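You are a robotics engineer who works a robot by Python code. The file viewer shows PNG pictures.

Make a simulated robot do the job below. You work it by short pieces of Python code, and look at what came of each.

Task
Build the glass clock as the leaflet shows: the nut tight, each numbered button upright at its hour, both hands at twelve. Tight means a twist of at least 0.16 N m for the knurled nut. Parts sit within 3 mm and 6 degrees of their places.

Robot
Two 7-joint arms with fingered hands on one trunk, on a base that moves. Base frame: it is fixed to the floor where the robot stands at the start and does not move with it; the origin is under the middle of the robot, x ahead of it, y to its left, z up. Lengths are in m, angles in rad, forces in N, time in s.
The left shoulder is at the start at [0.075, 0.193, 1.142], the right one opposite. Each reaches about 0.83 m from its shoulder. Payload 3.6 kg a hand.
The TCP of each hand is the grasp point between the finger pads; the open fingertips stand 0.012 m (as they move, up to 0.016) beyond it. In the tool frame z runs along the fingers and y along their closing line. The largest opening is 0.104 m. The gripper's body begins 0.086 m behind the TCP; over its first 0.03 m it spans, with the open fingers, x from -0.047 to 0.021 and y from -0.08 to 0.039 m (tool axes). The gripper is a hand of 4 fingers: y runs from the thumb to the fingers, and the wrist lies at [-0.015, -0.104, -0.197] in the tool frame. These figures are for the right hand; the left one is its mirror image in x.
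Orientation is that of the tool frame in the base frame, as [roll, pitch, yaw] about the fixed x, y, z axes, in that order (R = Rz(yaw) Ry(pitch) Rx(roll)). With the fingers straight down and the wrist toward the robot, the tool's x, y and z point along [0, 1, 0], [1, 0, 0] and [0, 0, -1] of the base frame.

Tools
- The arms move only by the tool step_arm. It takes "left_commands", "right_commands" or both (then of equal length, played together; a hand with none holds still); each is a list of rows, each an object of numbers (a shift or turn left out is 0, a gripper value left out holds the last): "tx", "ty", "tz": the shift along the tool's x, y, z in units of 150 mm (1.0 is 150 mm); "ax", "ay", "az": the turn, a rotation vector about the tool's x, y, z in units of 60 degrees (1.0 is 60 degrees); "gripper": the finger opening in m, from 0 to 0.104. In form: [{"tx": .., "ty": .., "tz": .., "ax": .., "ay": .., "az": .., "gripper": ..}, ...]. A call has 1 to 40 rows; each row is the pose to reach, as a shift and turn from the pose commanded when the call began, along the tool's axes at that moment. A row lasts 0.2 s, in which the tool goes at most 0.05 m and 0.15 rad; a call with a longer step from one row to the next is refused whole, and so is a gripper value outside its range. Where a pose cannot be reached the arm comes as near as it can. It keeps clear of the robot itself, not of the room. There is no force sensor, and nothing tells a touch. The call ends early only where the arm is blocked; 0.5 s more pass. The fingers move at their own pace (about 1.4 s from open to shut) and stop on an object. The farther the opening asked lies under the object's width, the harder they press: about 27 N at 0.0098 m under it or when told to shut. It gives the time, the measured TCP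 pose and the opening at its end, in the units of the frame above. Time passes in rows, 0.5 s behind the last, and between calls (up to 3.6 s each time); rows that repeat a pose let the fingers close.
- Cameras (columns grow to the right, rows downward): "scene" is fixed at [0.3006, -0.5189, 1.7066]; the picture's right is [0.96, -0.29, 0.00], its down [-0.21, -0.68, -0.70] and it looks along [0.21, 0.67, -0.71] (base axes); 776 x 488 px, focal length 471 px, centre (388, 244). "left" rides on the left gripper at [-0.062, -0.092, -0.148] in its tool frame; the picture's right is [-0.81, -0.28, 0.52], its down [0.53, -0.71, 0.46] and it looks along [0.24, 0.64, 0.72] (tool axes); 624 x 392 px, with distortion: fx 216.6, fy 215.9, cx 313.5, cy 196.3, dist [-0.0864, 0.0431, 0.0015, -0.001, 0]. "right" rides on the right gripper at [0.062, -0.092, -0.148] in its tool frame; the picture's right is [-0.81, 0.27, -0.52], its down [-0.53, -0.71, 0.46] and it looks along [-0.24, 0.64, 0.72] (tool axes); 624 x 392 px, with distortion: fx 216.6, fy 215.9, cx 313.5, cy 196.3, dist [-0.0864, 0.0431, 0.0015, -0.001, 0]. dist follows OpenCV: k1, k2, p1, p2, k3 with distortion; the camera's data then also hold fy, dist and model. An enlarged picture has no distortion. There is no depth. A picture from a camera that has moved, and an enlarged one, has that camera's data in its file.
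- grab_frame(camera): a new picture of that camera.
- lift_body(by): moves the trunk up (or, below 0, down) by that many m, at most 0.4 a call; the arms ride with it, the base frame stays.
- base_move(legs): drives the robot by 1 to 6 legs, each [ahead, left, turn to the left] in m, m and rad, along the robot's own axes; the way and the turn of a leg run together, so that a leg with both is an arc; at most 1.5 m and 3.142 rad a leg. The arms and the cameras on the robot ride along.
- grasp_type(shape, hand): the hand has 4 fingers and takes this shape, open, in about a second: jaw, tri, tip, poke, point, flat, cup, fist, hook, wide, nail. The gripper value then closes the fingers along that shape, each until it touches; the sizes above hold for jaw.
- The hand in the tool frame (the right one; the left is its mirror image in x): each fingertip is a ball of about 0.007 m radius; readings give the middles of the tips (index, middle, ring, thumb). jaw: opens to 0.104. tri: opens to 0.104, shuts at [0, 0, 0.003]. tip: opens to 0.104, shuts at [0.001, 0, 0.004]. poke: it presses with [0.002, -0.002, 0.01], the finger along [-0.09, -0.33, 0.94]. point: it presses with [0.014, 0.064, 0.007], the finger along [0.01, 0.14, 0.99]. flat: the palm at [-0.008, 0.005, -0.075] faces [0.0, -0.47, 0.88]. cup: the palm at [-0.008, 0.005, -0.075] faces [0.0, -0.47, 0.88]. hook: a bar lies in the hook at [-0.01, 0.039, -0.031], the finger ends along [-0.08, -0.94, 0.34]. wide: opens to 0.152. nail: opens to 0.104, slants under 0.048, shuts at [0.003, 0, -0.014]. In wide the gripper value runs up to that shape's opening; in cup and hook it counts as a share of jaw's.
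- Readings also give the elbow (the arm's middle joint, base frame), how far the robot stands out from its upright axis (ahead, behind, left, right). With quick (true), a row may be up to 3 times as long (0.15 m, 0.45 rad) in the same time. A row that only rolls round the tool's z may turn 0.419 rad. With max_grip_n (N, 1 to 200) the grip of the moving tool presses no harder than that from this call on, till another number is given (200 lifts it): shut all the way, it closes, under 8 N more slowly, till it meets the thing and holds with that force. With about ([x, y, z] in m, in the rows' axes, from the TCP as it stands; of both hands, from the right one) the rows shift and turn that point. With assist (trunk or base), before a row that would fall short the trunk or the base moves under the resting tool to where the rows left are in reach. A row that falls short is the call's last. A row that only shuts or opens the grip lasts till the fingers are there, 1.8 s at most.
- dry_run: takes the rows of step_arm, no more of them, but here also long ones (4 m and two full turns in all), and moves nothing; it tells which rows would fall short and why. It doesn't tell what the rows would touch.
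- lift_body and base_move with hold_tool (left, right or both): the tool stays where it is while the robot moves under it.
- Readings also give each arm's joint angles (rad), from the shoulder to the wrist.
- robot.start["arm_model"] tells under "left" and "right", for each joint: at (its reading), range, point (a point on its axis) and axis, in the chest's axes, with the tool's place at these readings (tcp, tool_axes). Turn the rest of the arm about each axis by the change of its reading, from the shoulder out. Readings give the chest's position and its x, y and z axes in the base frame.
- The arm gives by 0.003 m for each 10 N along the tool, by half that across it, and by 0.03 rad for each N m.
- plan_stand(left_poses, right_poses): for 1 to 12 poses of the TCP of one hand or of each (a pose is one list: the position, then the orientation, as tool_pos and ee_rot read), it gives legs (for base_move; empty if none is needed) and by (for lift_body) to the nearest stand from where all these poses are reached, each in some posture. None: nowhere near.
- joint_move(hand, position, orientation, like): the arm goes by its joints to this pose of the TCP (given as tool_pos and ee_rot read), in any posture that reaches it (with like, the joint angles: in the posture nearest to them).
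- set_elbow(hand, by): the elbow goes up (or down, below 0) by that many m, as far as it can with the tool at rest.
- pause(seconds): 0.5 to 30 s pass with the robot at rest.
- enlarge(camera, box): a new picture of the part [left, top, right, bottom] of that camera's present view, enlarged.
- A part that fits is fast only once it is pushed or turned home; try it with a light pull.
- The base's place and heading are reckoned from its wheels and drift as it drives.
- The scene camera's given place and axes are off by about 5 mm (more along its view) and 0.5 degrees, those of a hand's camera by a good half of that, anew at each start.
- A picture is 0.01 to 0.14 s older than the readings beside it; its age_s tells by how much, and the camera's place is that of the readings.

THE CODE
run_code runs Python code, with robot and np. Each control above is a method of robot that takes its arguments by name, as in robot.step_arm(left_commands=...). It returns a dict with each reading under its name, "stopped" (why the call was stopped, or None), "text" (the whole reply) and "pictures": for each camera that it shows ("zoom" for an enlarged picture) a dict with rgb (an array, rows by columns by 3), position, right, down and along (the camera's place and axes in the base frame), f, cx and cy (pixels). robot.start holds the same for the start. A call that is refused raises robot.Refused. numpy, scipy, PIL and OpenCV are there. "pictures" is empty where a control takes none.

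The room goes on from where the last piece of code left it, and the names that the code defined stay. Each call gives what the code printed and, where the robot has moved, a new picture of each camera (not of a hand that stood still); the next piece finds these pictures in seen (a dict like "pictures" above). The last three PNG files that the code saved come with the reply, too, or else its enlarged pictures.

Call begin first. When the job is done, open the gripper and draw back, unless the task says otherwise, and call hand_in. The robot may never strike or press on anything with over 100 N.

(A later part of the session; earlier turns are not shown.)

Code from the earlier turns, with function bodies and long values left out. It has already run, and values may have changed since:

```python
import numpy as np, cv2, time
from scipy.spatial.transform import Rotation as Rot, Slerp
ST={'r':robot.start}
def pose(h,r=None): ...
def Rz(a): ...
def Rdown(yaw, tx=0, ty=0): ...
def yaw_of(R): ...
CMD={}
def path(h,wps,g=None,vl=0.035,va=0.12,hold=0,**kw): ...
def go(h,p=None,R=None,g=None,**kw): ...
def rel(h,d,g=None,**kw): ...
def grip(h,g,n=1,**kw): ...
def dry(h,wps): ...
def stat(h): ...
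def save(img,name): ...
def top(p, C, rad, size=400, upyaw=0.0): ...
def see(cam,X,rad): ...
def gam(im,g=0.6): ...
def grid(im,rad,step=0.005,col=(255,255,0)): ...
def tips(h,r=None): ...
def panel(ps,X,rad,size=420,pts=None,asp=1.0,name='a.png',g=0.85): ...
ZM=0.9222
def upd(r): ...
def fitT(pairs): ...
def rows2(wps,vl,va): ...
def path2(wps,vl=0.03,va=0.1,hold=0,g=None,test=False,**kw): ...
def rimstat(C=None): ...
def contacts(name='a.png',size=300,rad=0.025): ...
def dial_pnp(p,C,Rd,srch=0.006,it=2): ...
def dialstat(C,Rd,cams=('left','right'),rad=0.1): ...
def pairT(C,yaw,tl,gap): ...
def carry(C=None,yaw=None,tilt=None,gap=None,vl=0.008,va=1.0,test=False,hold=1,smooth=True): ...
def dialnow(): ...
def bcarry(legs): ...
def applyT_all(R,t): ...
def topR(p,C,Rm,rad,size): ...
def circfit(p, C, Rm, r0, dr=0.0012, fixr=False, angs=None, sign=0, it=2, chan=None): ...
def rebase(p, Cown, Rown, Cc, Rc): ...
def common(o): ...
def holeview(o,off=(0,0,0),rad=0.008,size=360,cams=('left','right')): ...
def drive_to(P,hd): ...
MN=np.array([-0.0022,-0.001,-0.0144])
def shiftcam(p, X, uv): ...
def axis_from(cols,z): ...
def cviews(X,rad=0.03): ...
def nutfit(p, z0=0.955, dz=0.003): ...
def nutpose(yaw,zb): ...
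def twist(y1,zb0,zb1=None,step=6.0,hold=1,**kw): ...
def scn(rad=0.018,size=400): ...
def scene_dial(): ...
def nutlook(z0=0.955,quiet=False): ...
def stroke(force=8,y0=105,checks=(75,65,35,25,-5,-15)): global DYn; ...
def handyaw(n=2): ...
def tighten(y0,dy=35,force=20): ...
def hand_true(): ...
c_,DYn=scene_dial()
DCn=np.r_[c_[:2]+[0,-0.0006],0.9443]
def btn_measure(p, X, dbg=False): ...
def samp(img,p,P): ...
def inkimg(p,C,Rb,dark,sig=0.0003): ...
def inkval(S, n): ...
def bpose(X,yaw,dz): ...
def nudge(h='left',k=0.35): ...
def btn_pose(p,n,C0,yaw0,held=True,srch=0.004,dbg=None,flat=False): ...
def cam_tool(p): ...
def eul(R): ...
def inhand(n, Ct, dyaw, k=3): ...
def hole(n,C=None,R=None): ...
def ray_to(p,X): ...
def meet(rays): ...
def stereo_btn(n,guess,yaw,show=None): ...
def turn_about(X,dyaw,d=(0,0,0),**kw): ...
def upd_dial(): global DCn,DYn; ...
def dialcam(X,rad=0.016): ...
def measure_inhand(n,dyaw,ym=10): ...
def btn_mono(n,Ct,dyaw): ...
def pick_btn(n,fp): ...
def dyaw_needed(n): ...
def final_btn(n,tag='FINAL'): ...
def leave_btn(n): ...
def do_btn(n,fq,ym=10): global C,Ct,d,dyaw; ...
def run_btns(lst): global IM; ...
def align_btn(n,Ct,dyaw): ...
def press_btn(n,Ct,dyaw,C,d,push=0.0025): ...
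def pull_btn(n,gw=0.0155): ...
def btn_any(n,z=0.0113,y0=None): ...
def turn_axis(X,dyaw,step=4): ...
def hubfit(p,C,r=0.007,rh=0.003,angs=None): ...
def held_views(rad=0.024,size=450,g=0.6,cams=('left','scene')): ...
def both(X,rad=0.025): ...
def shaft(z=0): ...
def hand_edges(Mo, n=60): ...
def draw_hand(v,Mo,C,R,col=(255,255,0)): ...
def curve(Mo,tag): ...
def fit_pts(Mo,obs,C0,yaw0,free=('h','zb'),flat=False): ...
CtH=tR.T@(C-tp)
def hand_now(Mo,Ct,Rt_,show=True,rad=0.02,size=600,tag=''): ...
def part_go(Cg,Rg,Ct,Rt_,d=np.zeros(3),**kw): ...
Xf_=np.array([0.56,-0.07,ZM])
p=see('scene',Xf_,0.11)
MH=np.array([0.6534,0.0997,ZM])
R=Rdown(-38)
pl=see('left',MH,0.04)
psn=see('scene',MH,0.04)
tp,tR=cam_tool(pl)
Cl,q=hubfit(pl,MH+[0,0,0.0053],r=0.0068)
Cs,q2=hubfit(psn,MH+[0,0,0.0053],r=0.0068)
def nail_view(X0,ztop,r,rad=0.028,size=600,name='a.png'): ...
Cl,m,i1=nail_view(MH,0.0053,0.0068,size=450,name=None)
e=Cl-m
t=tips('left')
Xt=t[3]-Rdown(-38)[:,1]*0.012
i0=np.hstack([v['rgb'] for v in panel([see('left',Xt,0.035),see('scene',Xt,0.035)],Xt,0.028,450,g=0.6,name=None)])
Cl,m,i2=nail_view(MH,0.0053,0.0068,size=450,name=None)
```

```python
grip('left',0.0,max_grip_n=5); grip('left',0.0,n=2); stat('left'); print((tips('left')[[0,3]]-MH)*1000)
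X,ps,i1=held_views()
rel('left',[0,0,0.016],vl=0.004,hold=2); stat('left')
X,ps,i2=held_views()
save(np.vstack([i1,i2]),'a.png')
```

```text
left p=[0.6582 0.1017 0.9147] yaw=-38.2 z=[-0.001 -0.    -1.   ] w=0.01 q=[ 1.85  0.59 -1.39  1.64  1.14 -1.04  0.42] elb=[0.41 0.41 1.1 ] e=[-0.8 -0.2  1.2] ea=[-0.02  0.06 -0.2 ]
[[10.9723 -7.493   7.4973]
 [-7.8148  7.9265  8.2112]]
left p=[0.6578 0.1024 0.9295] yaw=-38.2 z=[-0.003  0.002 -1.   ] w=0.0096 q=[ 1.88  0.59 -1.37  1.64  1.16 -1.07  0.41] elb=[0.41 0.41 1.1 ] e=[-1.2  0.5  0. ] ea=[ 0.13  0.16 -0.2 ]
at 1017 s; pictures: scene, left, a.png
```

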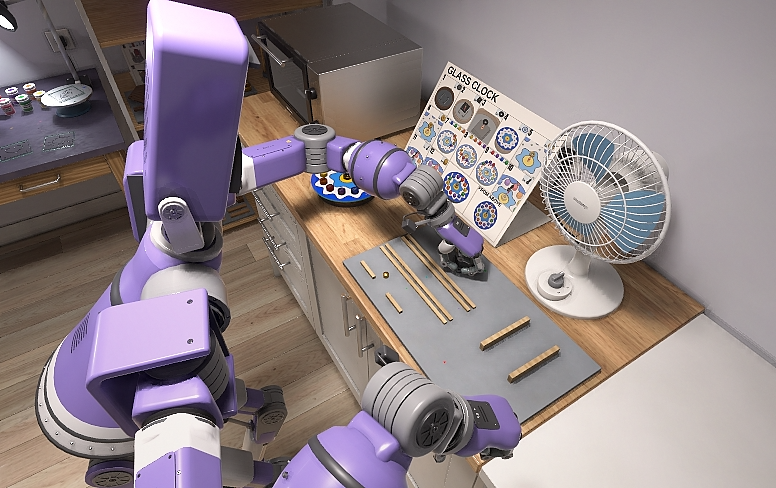

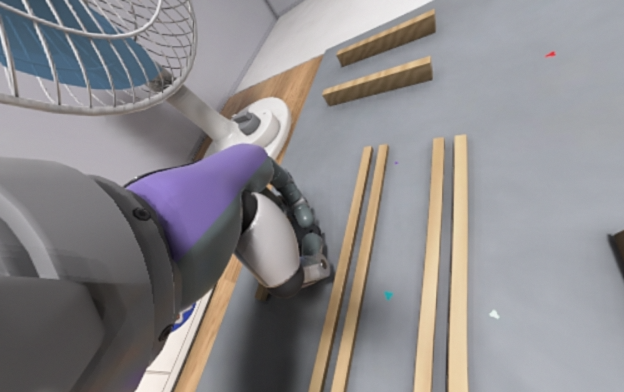

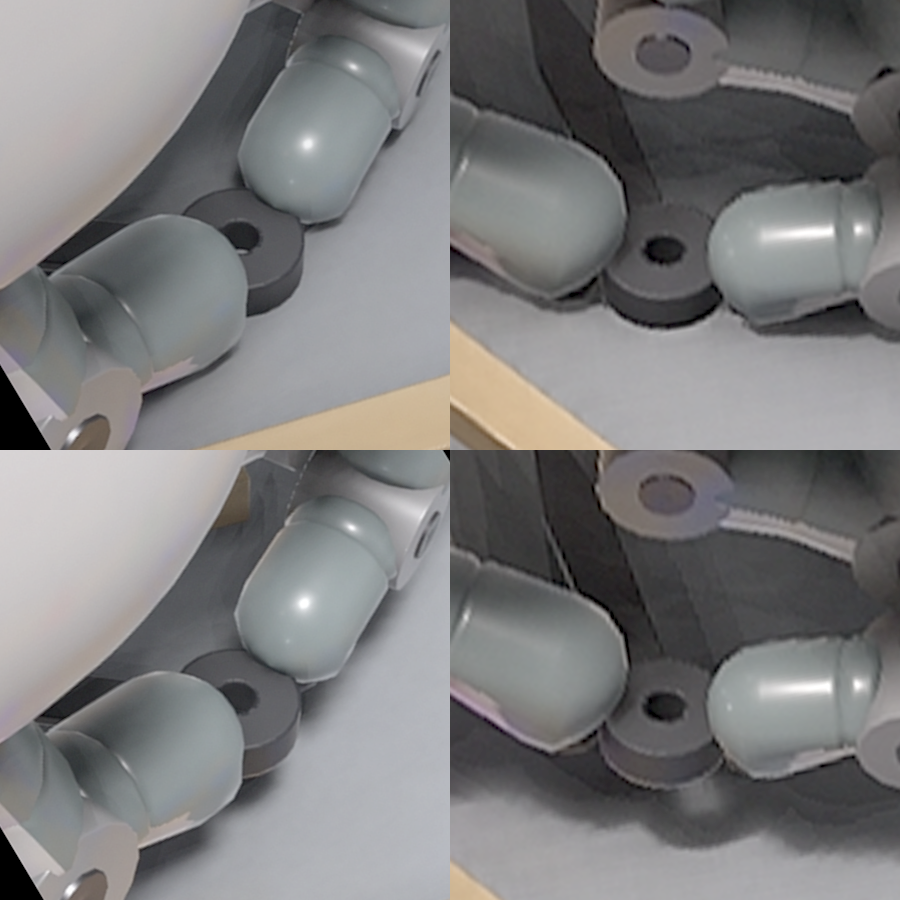

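```python
R=CMD['left'][1]; M2=np.array([0.543,-0.095,ZM])
rel('left',[0,0,0.012],vl=0.006)
go('left',M2+[0,0,0.034]-R@MN,R,vl=0.025,hold=1); stat('left'); nudge(k=0.6)
t=tips('left'); print((t[[0,3],2]-ZM)*1000)
go('left',M2+[0,0,0.012]-R@MN,R,vl=0.006,hold=2); stat('left')
t=tips('left'); print((t[[0,3],2]-ZM)*1000)
X,ps,i1=held_views(); save(i1,'a.png')
```

```text
left p=[ 0.545  -0.0928  0.9419] yaw=-38.3 z=[-0.003  0.002 -1.   ] w=0.0094 q=[ 1.92  0.13 -1.45  1.75  0.91 -1.31  0.97] elb=[0.45 0.27 1.11] e=[-0.2  1.1  0.1] ea=[ 0.13  0.16 -0.25]
[33.7622 34.7455]
left p=[ 0.5446 -0.0949  0.9183] yaw=-37.9 z=[-0.  0. -1.] w=0.0094 q=[ 1.88  0.13 -1.48  1.74  0.85 -1.29  0.99] elb=[0.45 0.27 1.09] e=[-0.6 -1.  -1.5] ea=[0.02 0.03 0.15]
[10.1938 11.1075]
at 1021 s; pictures: scene, left, a.png
```

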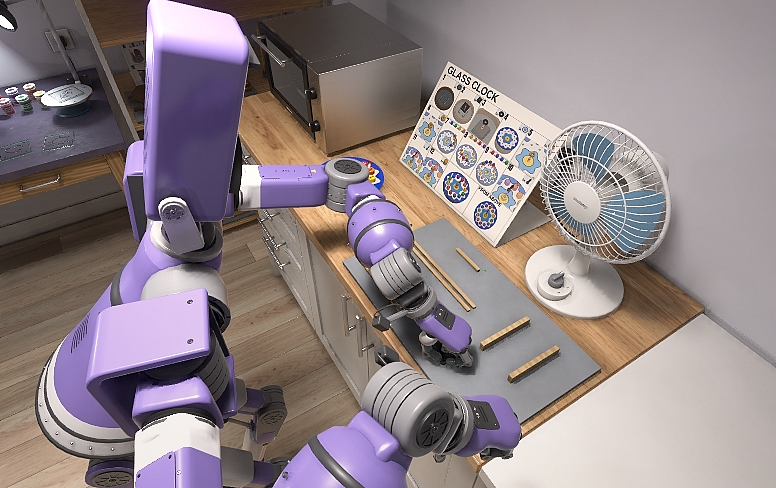

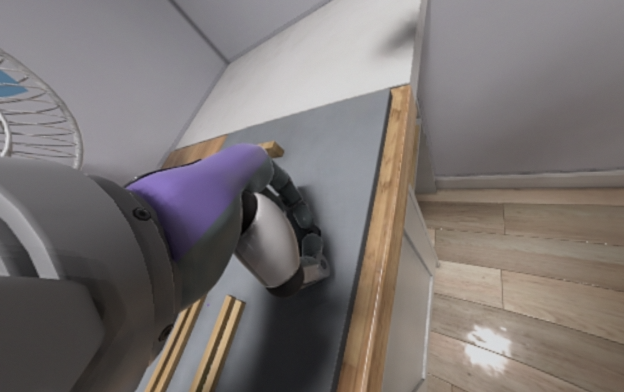

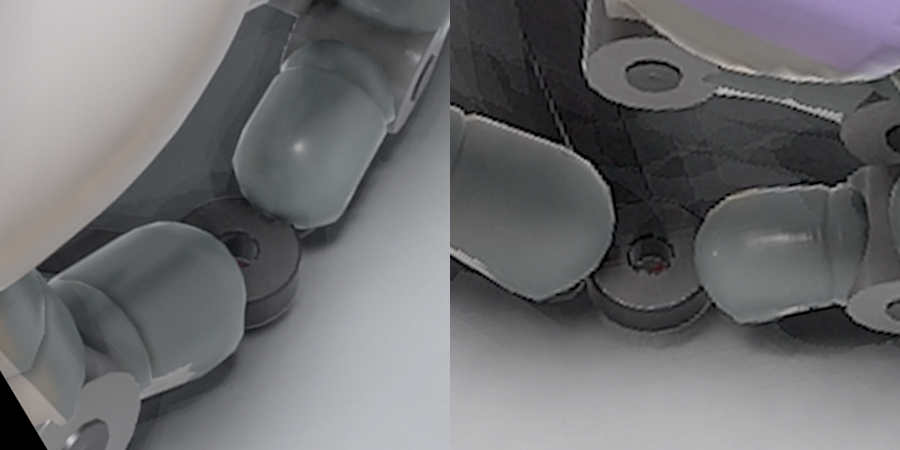

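```python
rel('left',[0,0,-0.0035],vl=0.0015,hold=2); stat('left'); t=tips('left'); print((t[[0,3],2]-ZM)*1000)
grip('left',0.024,n=4)
rel('left',[0,0,0.025],vl=0.006,hold=1)
R=Rdown(16)
go('left',M2+[0,0,0.04]-R@MN,R,vl=0.01,hold=2); stat('left'); nudge(k=0.5)
pl=see('left',M2+[0,0.015,0],0.05); psn=see('scene',M2+[0,0.015,0],0.05)
ims=[gam(top(p,M2+[0,0.015,0.005],0.04,700),0.55) for p in (pl,psn)]
save(np.hstack([grid(i,0.04) for i in ims]),'a.png')
```

```text
left p=[ 0.5439 -0.094   0.9163] yaw=-37.9 z=[-0.  0. -1.] w=0.0094 q=[ 1.87  0.13 -1.48  1.74  0.85 -1.28  0.99] elb=[0.45 0.27 1.09] e=[-1.3 -0.1 -0. ] ea=[0.02 0.03 0.15]
[8.1938 9.1075]
left p=[ 0.5424 -0.0943  0.9469] yaw=16.2 z=[ 0.004  0.    -1.   ] w=0.0243 q=[ 2.05 -0.16 -1.58  1.54  0.93 -1.81  1.9 ] elb=[0.44 0.18 1.15] e=[-1.  -1.7 -0.9] ea=[ 0.   -0.21  0.18]
at 1028 s; pictures: scene, left, a.png
```

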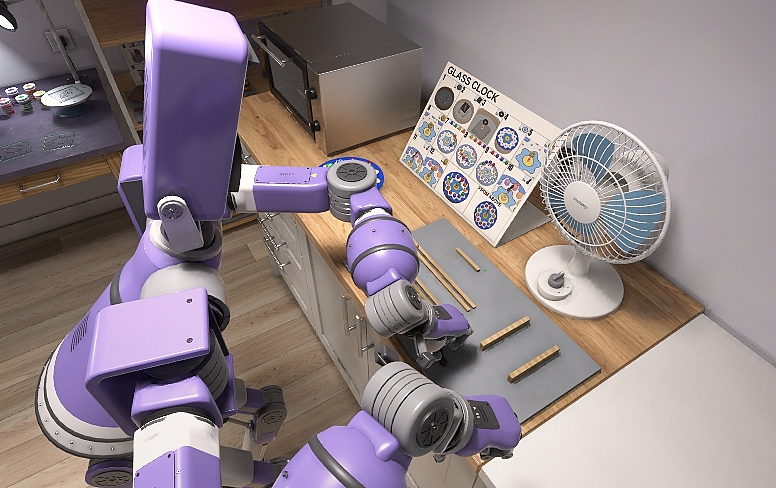

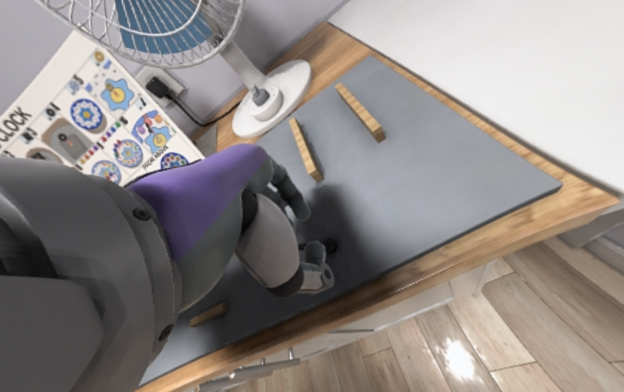

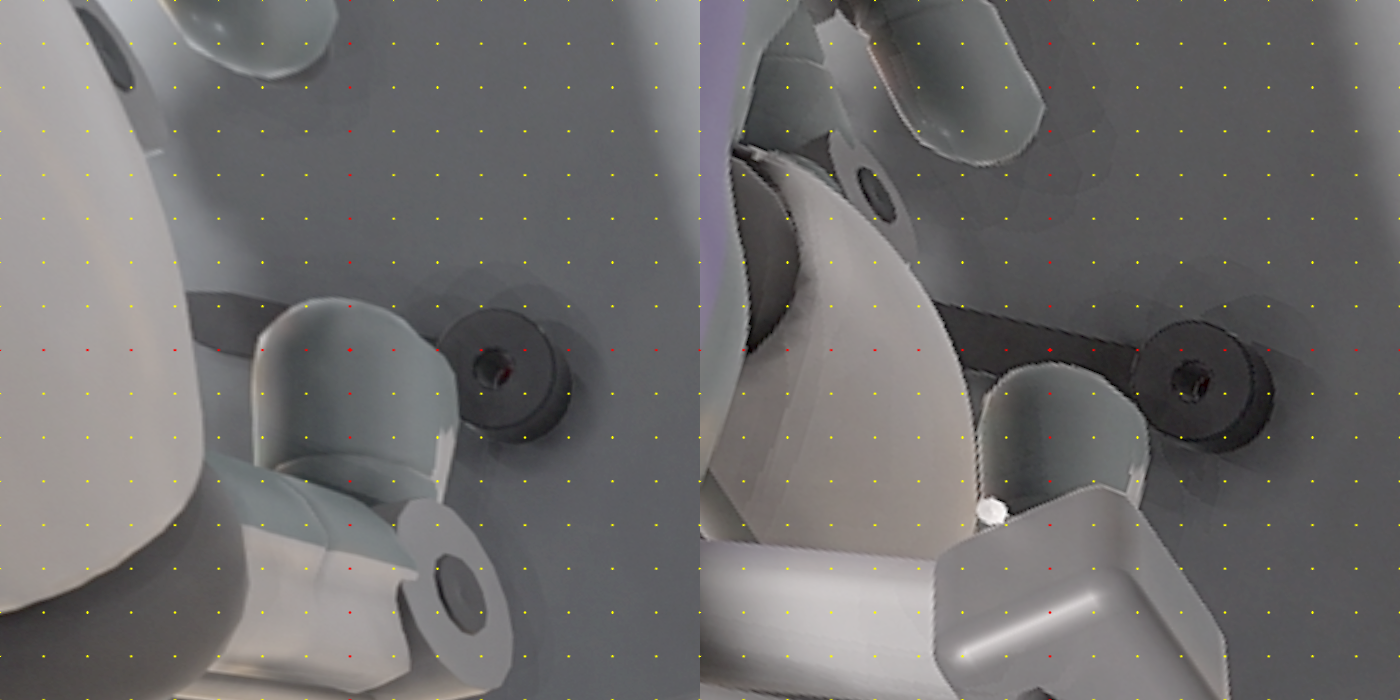

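```python
M2=np.array([0.5405,-0.0966,ZM]); R=Rdown(18)
go('left',M2+[0,0,0.013]-R@MN,R,vl=0.006,hold=2)
Cl,m,i1=nail_view(M2,0.0053,0.0068,size=450,name=None)
e=Cl-m; assert np.linalg.norm(e[:2])<0.004
rel('left',[e[0]*0.7,e[1]*0.7,-(m[2]-ZM-0.0055)],vl=0.002,hold=2); stat('left')
Cl,m,i2=nail_view(M2,0.0053,0.0068,size=450,name=None)
save(np.vstack([i1,i2]),'a.png')
```

```text
hub-mid [ 0.51  0.54 -6.84] q 0.79 mid z 12.1 tips z [12.1 13.2] tool-cmd [ 0.1   0.18 -0.86] w 0.0243
left p=[ 0.5399 -0.0944  0.915 ] yaw=18.0 z=[ 0.002 -0.    -1.   ] w=0.0237 q=[ 2.   -0.17 -1.64  1.52  0.9  -1.78  1.96] elb=[0.44 0.18 1.13] e=[-1.3 -0.5  0.8] ea=[-0.03 -0.1   0.01]
  hub-mid [ 0.75  0.7  -1.92] q 0.61 mid z 7.2 tips z [6.8 8. ] tool-cmd [-0.95 -0.93  0.86] w 0.0237
at 1030 s; pictures: scene, left, a.png
```

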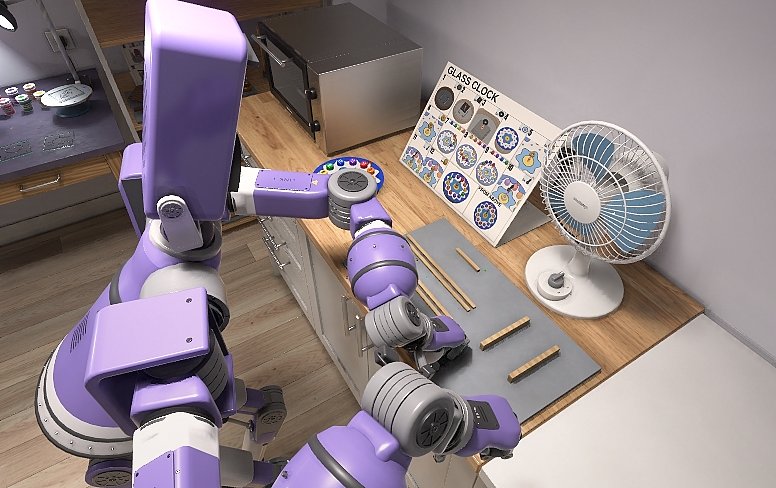

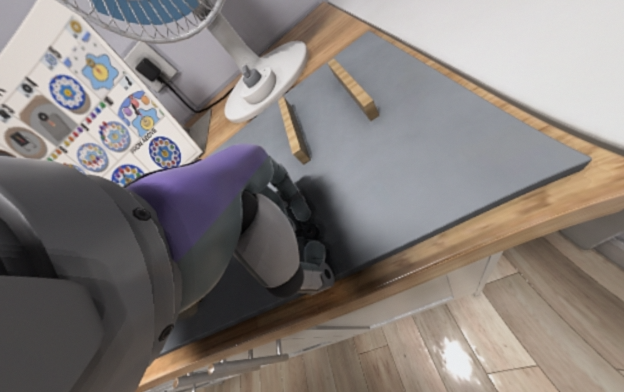

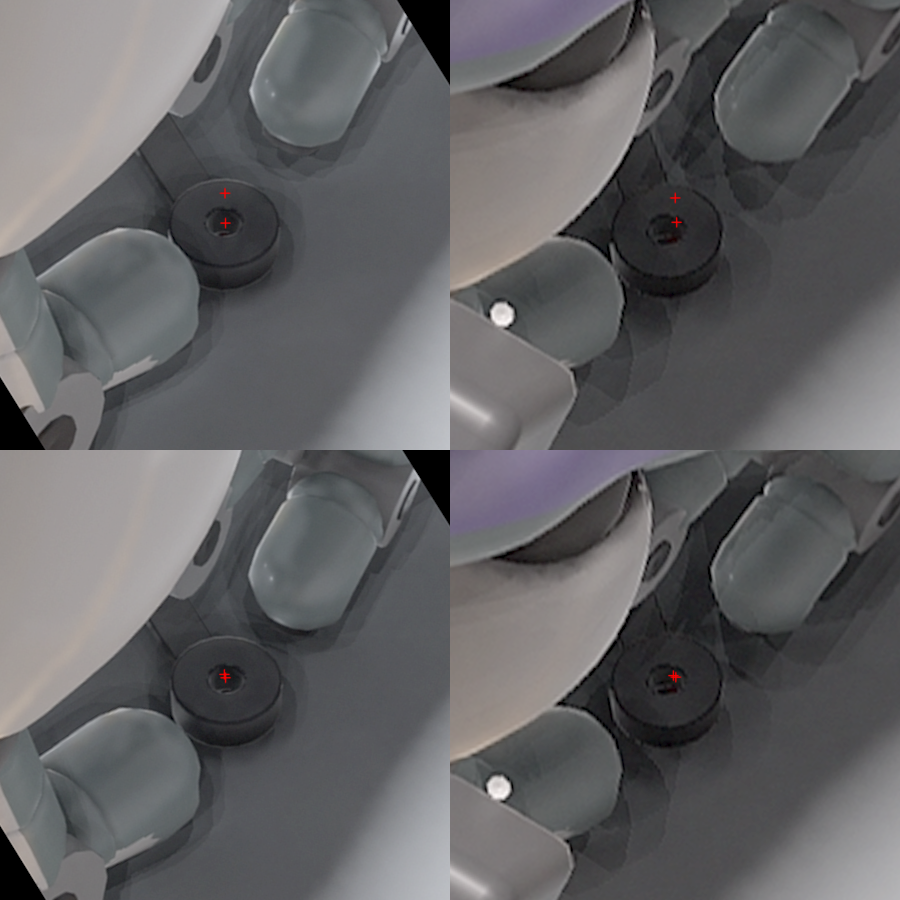

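```python
rel('left',[0.0003,0.0003,-0.001],hold=1); t=tips('left'); print((t[[0,3],2]-ZM)*1000)
grip('left',0.0,max_grip_n=5); grip('left',0.0,n=2); stat('left'); print((tips('left')[[0,3]]-M2)*1000)
X,ps,i1=held_views()
rel('left',[0,0,0.016],vl=0.004,hold=2); stat('left')
upd(robot.pause(seconds=2)); stat('left')
rel('left',[0,0,0.03],vl=0.008,hold=1); stat('left')
X,ps,i2=held_views()
save(np.vstack([i1,i2]),'a.png')
```

```text
[6.7572 7.857 ]
left p=[ 0.5415 -0.0929  0.9146] yaw=18.1 z=[ 0.003 -0.001 -1.   ] w=0.0095 q=[ 1.99 -0.17 -1.64  1.52  0.9  -1.78  1.96] elb=[0.44 0.18 1.13] e=[0.  0.6 1.4] ea=[-0.06 -0.18  0.07]
[[ 12.4993   4.0468   6.3353]
 [-10.3862  -3.5209   7.873 ]]
left p=[ 0.541  -0.0932  0.9285] yaw=18.0 z=[ 0.001  0.    -1.   ] w=0.0081 q=[ 2.01 -0.17 -1.61  1.52  0.91 -1.8   1.95] elb=[0.44 0.17 1.14] e=[-0.5  0.3 -0.7] ea=[ 0.01 -0.03  0.01]
left p=[ 0.541  -0.0932  0.9284] yaw=18.0 z=[ 0.001  0.    -1.   ] w=0.0074 q=[ 2.01 -0.17 -1.61  1.52  0.91 -1.8   1.95] elb=[0.44 0.17 1.14] e=[-0.5  0.3 -0.8] ea=[ 0.01 -0.03  0.01]
left p=[ 0.5398 -0.0938  0.9594] yaw=18.0 z=[ 0.001  0.    -1.   ] w=0.0073 q=[ 2.09 -0.17 -1.57  1.53  0.98 -1.83  1.93] elb=[0.45 0.18 1.16] e=[-1.7 -0.2  0.2] ea=[ 0.01 -0.03  0.01]
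at 1038 s; pictures: scene, left, a.png
```

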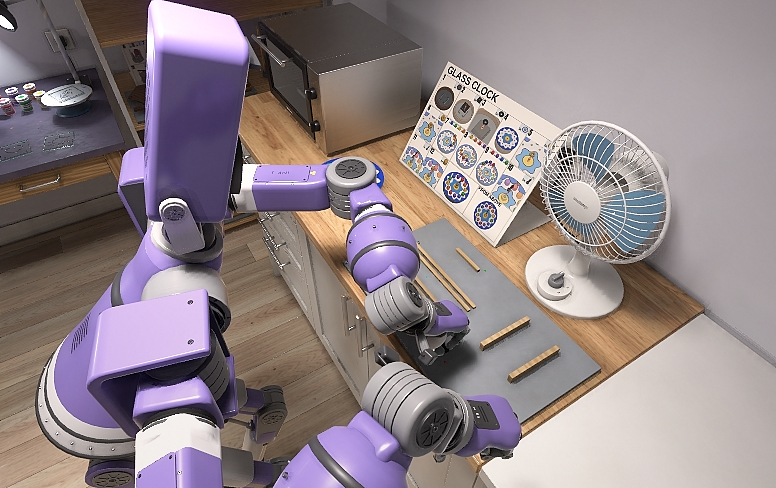

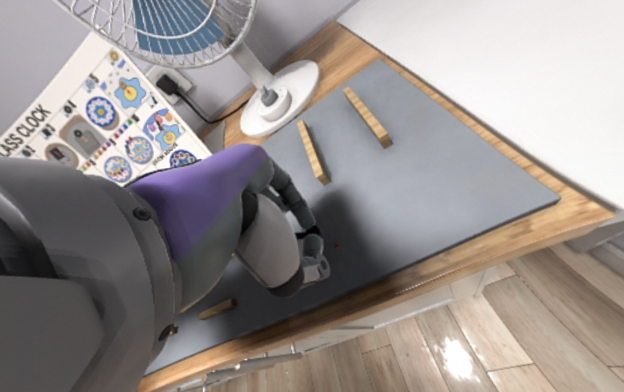

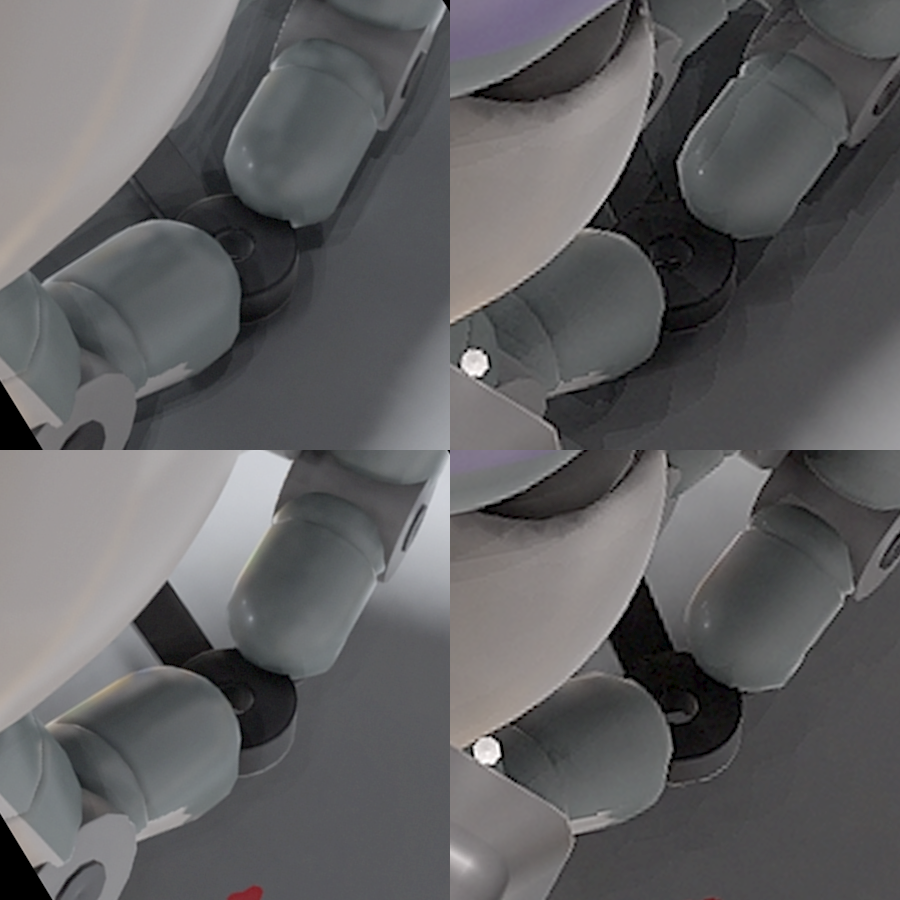

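```python
R=Rdown(-10)
path('left',[(np.array([0.54,-0.08,0.985]),Rdown(14)),(np.array([0.50,0.38,0.995]),R)],vl=0.03)
stat('left'); nudge(k=0.6)
go('left',DCn+[0,0,0.048]-R@CtH,R,vl=0.015,hold=2); stat('left'); nudge(k=0.5)
upd_dial()
tp,tR=pose('left'); X=tp+tR@CtH
psH=both(X+Rz(52)[:,0]*0.012,0.036); vH=panel(psH,X+Rz(52)[:,0]*0.012,0.028,900,g=0.6,name=None)
save(vH[0]['rgb'],'a.png'); save(vH[1]['rgb'],'b.png')
```

```text
left p=[0.5004 0.3801 0.9927] yaw=-9.9 z=[ 0.003 -0.008 -1.   ] w=0.0072 q=[ 2.08  1.61 -1.46  2.29  1.31 -1.09  0.58] elb=[0.15 0.57 1.16] e=[ 0.4  0.1 -2.3] ea=[-0.44 -0.19  0.05]
left p=[0.4985 0.4941 0.9817] yaw=-9.9 z=[ 0.     0.005 -1.   ] w=0.0072 q=[ 2.11  1.75 -1.5   2.01  1.54 -1.02  0.1 ] elb=[0.12 0.57 1.15] e=[-1.2 -0.1  0.8] ea=[ 0.29 -0.02  0.11]
dial [0.4969 0.4925 0.9443] 33.12 23
at 1043 s; pictures: scene, left, a.png, b.png
```

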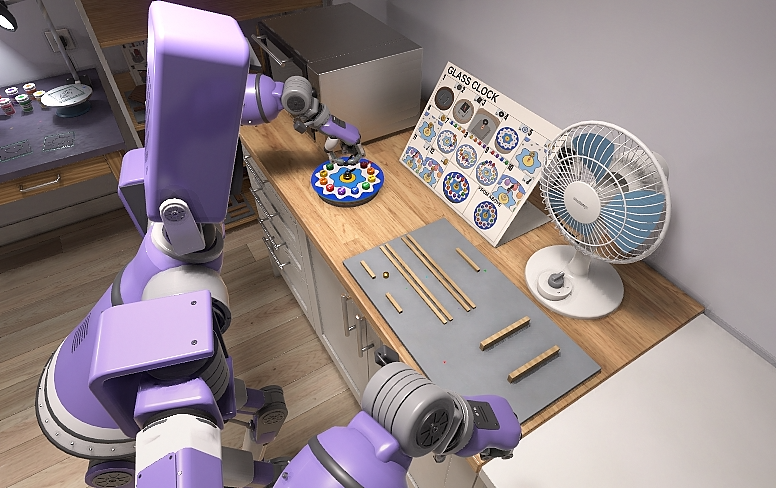

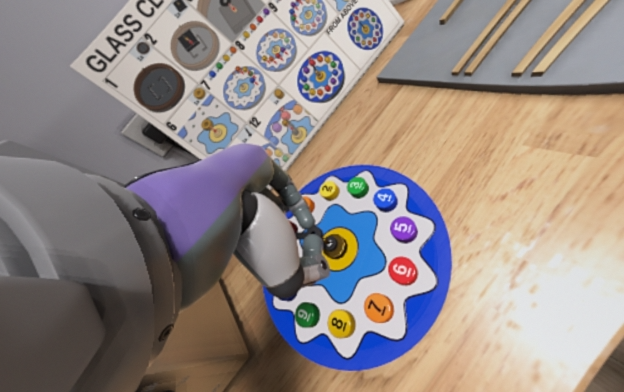

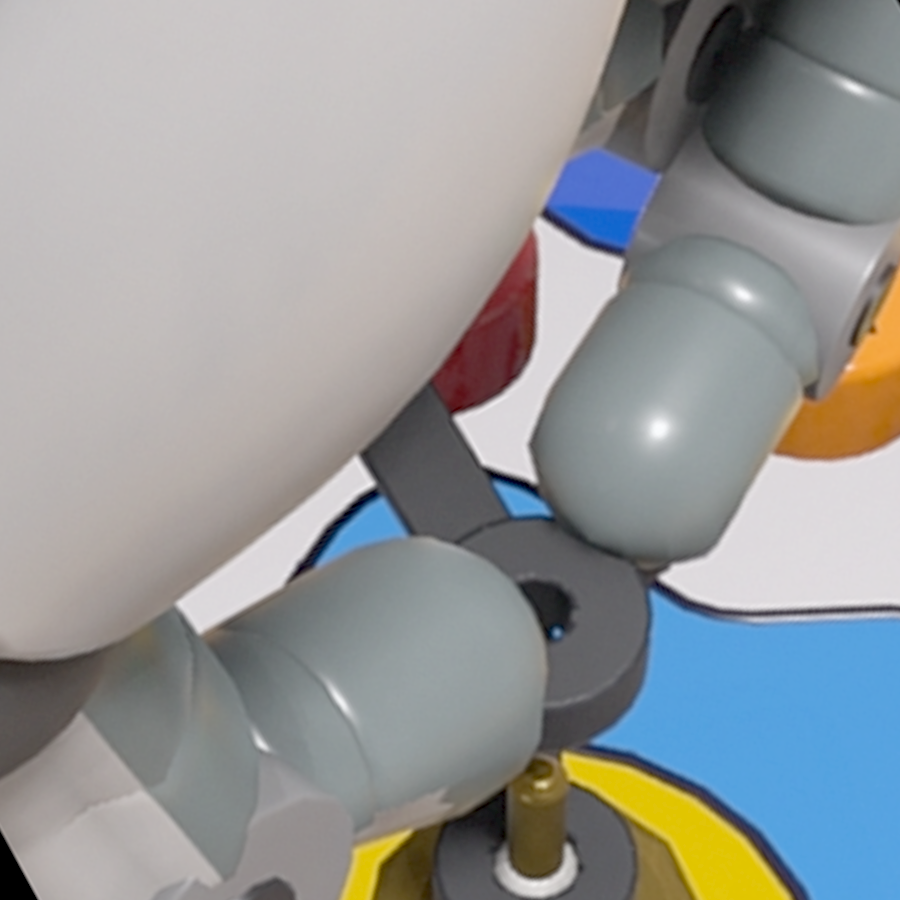

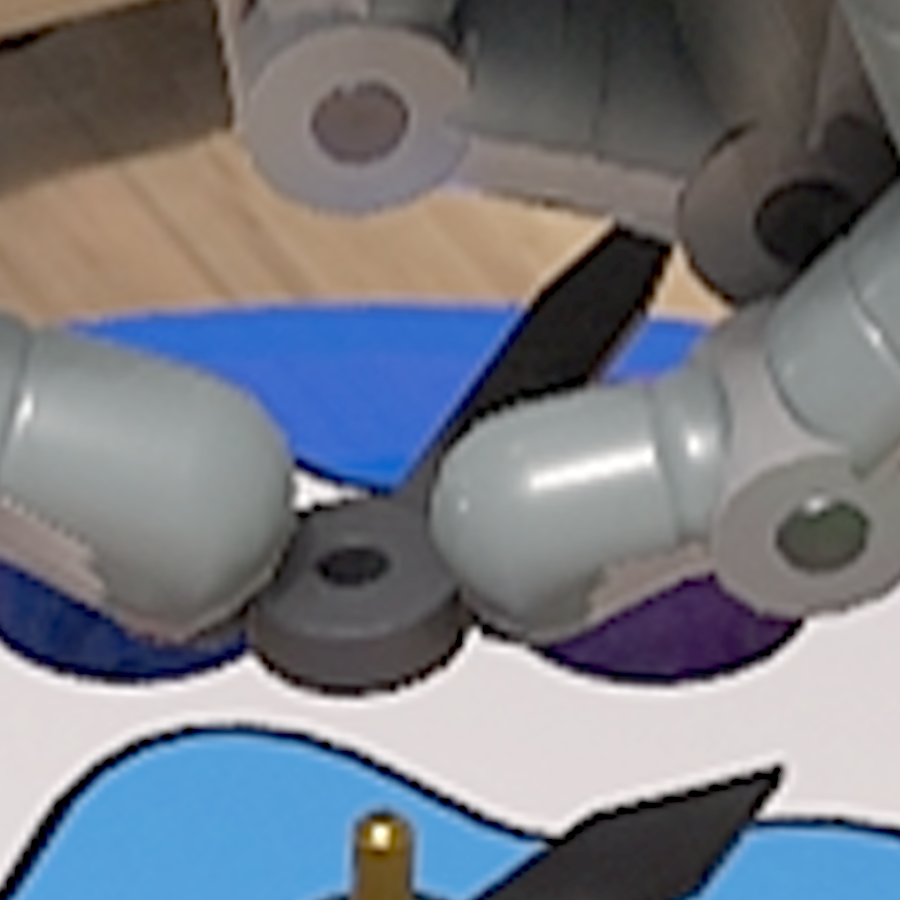

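```python
MINU=dict(r=0.0068,rh=0.0021,h=0.0049,zb=-0.0033,bl=[(0.0062,0.0028),(0.0331,0.00355),(0.0518,0.0)])
A_=np.array
obs=[(vH[0],'top',A_([(470,533),(500,519),(540,517),(650,615),(640,652),(615,682),(580,700),(547,707)])),
(vH[0],'hole',A_([(522,583),(545,578),(568,591),(578,612),(568,632),(549,641)])),
(vH[0],'bot',A_([(638,692),(615,722),(585,742),(560,750)])),
(vH[0],'bR',A_([(432,384),(470,448),(510,516)])),(vH[0],'bL',A_([(368,449),(418,533)])),
(vH[1],'top',A_([(350,499),(310,508),(385,497),(310,632),(355,637),(410,625),(450,595)])),
(vH[1],'hole',A_([(317,567),(390,564),(353,545),(353,587)])),
(vH[1],'bot',A_([(255,650),(300,683),(355,694),(420,680),(460,642)])),
(vH[1],'shL',A_([(535,298)])),(vH[1],'bL',A_([(398,492),(470,392),(610,230)])),(vH[1],'bR',A_([(672,250),(655,290),(590,382)]))]
C,R,Mh,e=fit_pts(MINU,obs,X,52,free=('h','zb','r','rh'))
print(C-shaft(),eul(R),R[:,2],Mh,e)
tp,tR=cam_tool(psH[0]); CtM=tR.T@(C-tp); RtM=tR.T@R; print(CtM*1000, eul(R)[2]-yaw_of(tR))
save(np.hstack([draw_hand(v,Mh,C,R)[100:800,150:850] for v in vH]),'a.png')
```

```text
[-0.0019 -0.0003  0.0478] [-0.6137 -4.5765 52.4448] [-0.0571 -0.0567  0.9968] {'r': np.float64(0.006773884940890413), 'rh': np.float64(0.0022453781470715716), 'h': np.float64(0.004640259645936717), 'zb': np.float64(-0.003828023428084217), 'bl': [(0.0062, 0.0028), (0.0331, 0.00355), (0.0518, 0.0)]} 0.11384738150091679
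[ -3.4273  -2.8372 -10.7274] 62.56481355519691
at 1043 s; pictures: a.png
```

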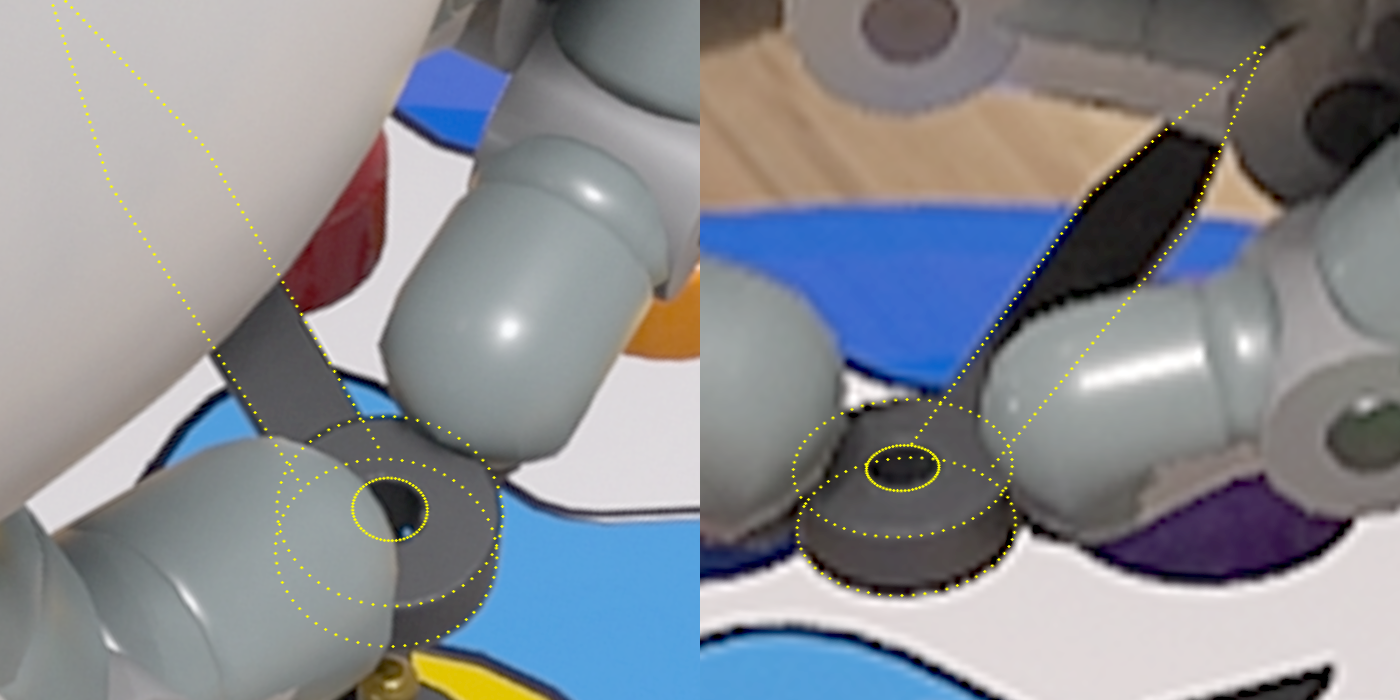

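```python
MINU.update(Mh)
Rg=Rz(DYn)@Rot.from_euler('y',-0.5,degrees=True).as_matrix()
part_go(shaft(0.047),Rg,CtM,RtM,vl=0.008,va=0.06,hold=1); stat('left')
part_go(shaft(0.037),Rg,CtM,RtM,vl=0.003,hold=2); stat('left')
C,R,d,vH,im=hand_now(MINU,CtM,RtM,rad=0.02,size=700)
```

```text
left p=[0.5    0.4941 0.9807] yaw=-29.8 z=[-0.069 -0.026 -0.997] w=0.0071 q=[ 2.1   1.66 -1.49  1.8   1.88 -1.13 -0.42] elb=[0.14 0.57 1.15] e=[-0.3  0.7  0.4] ea=[ 0.06 -0.05 -0.26]
left p=[0.5001 0.4935 0.9705] yaw=-29.8 z=[-0.069 -0.026 -0.997] w=0.0071 q=[ 2.08  1.67 -1.51  1.8   1.87 -1.1  -0.43] elb=[0.14 0.57 1.15] e=[-0.2  0.1  0.2] ea=[ 0.06 -0.05 -0.26]
   top-shaft [-1.33  0.42 36.98] bottom [-1.31  0.44 32.34] yaw -0.4 tilt [-0.4 -0.2] tool-cmd [-1.34  0.39 -0.02] w 0.0071
at 1046 s; pictures: scene, left, a.png
```

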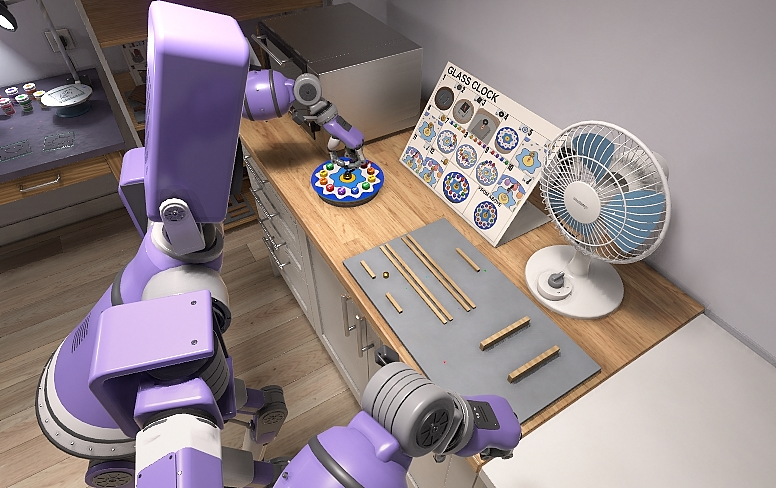

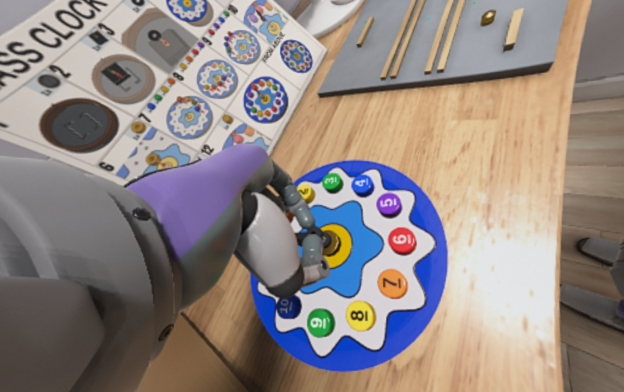

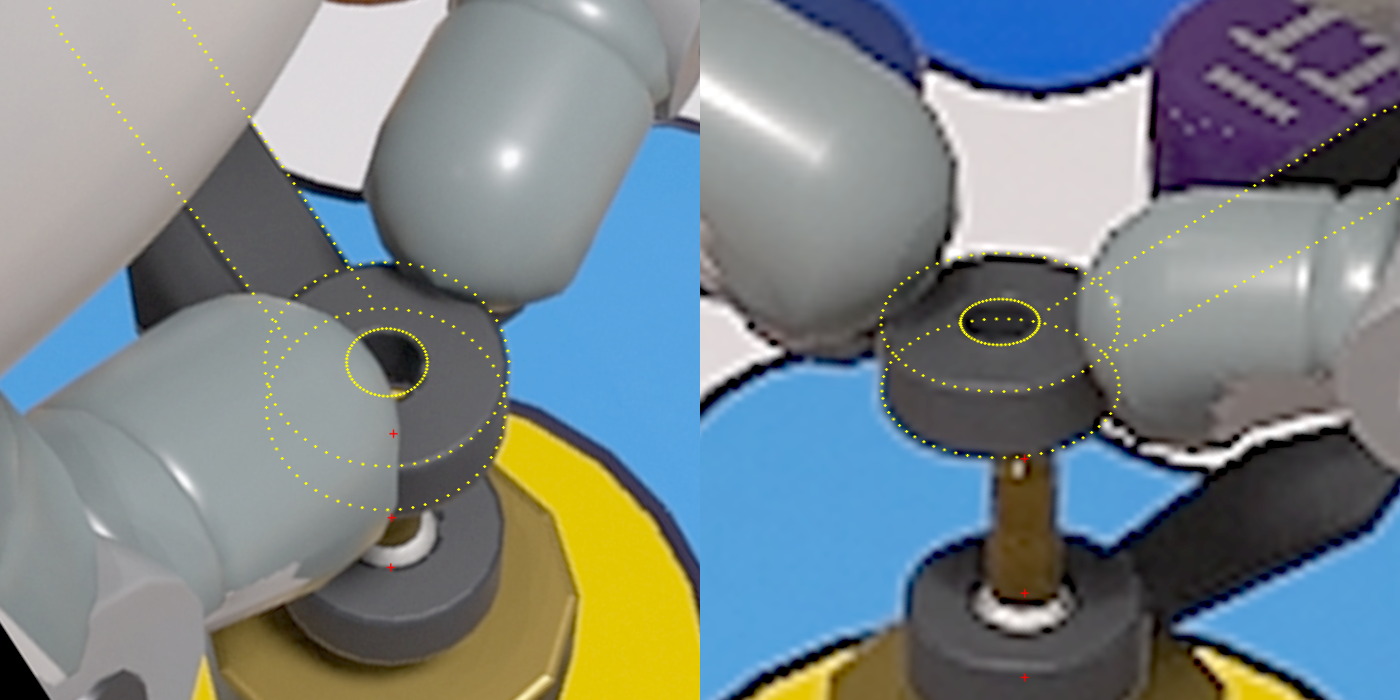

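```python
for i in range(5):
    e=shaft(0.034)-C
    if i>0 and np.linalg.norm(e[:2])<0.00028: break
    rel('left',e*[0.9,0.9,0.8],vl=0.0015,hold=2)
    C,R,d,vH,im=hand_now(MINU,CtM,RtM,rad=0.02,size=700)
```

```text
top-shaft [-0.31  0.14 33.9 ] bottom [-0.28  0.16 29.26] yaw -0.4 tilt [-0.4 -0.2] tool-cmd [-1.51  0.49 -0.72] w 0.0071
   top-shaft [-0.32  0.09 34.02] bottom [-0.29  0.11 29.37] yaw -0.4 tilt [-0.4 -0.2] tool-cmd [-1.8   0.57 -0.68] w 0.0071
   top-shaft [-0.33  0.11 34.03] bottom [-0.3   0.13 29.39] yaw -0.4 tilt [-0.4 -0.2] tool-cmd [-2.09  0.67 -0.66] w 0.0071
   top-shaft [ 0.66 -0.18 34.05] bottom [ 0.69 -0.16 29.41] yaw -0.4 tilt [-0.4 -0.2] tool-cmd [-1.4   0.48 -0.61] w 0.0071
   top-shaft [-0.3   0.11 34.03] bottom [-0.27  0.12 29.39] yaw -0.4 tilt [-0.4 -0.2] tool-cmd [-1.76  0.6  -0.59] w 0.0071
at 1050 s; pictures: scene, left, a.png
```

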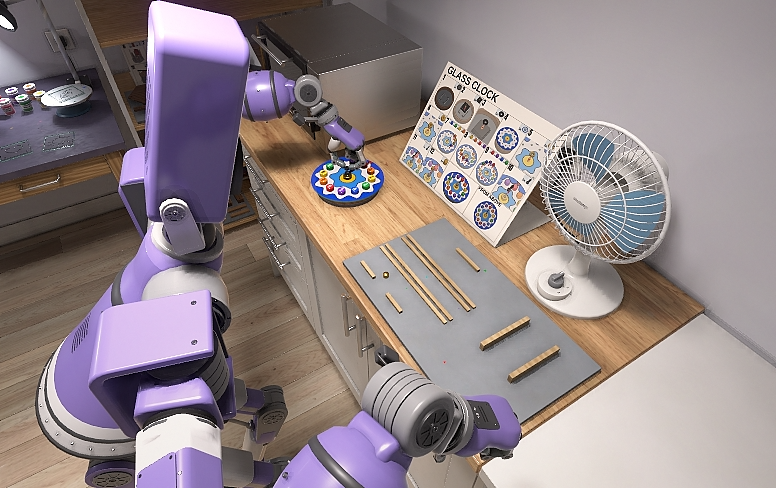

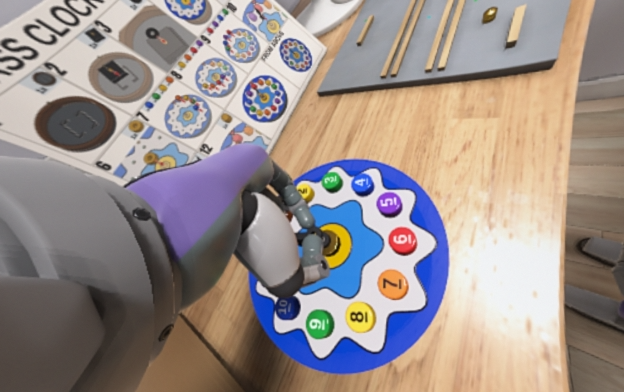

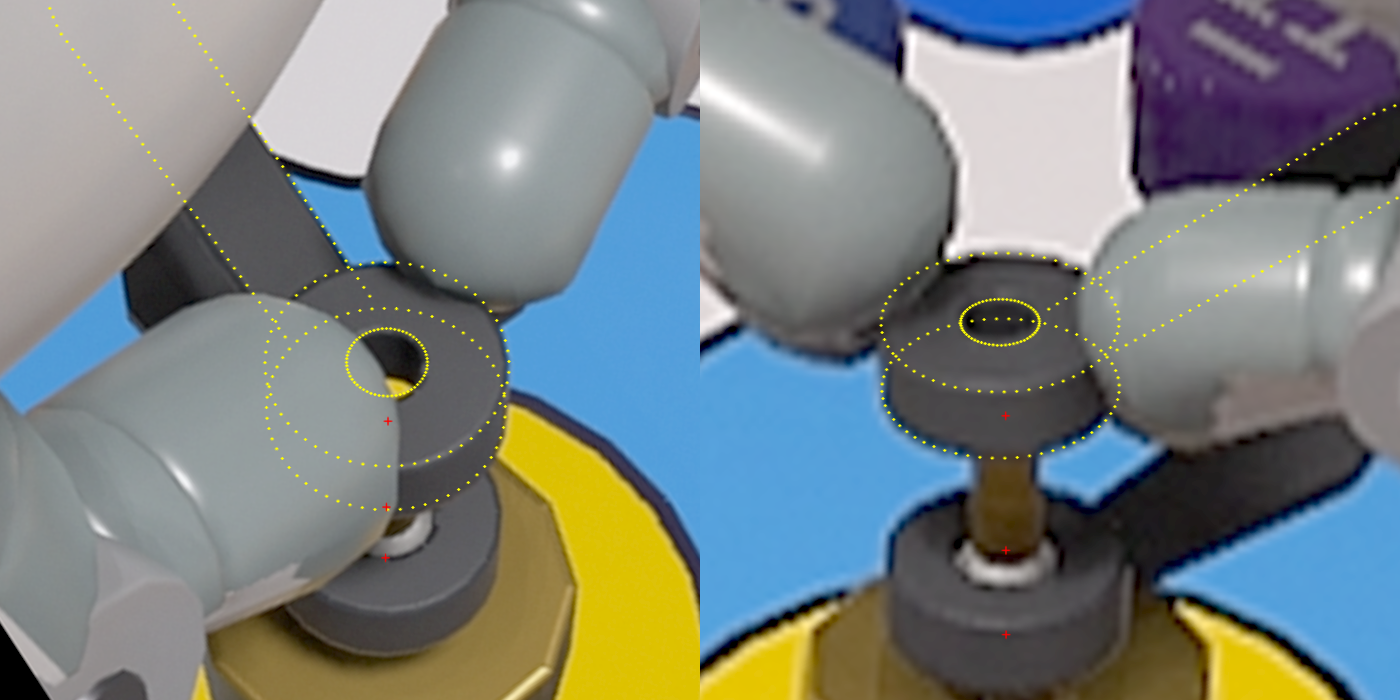

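```python
rel('left',[0,0,-0.0045],vl=0.0009,hold=2)
C,R,d,vH,im=hand_now(MINU,CtM,RtM,rad=0.02,size=700)
```

```text
top-shaft [-0.33  0.08 29.32] bottom [-0.3   0.1  24.68] yaw -0.4 tilt [-0.3 -0.2] tool-cmd [-1.8   0.57 -0.8 ] w 0.0071
at 1052 s; pictures: scene, left, a.png
```

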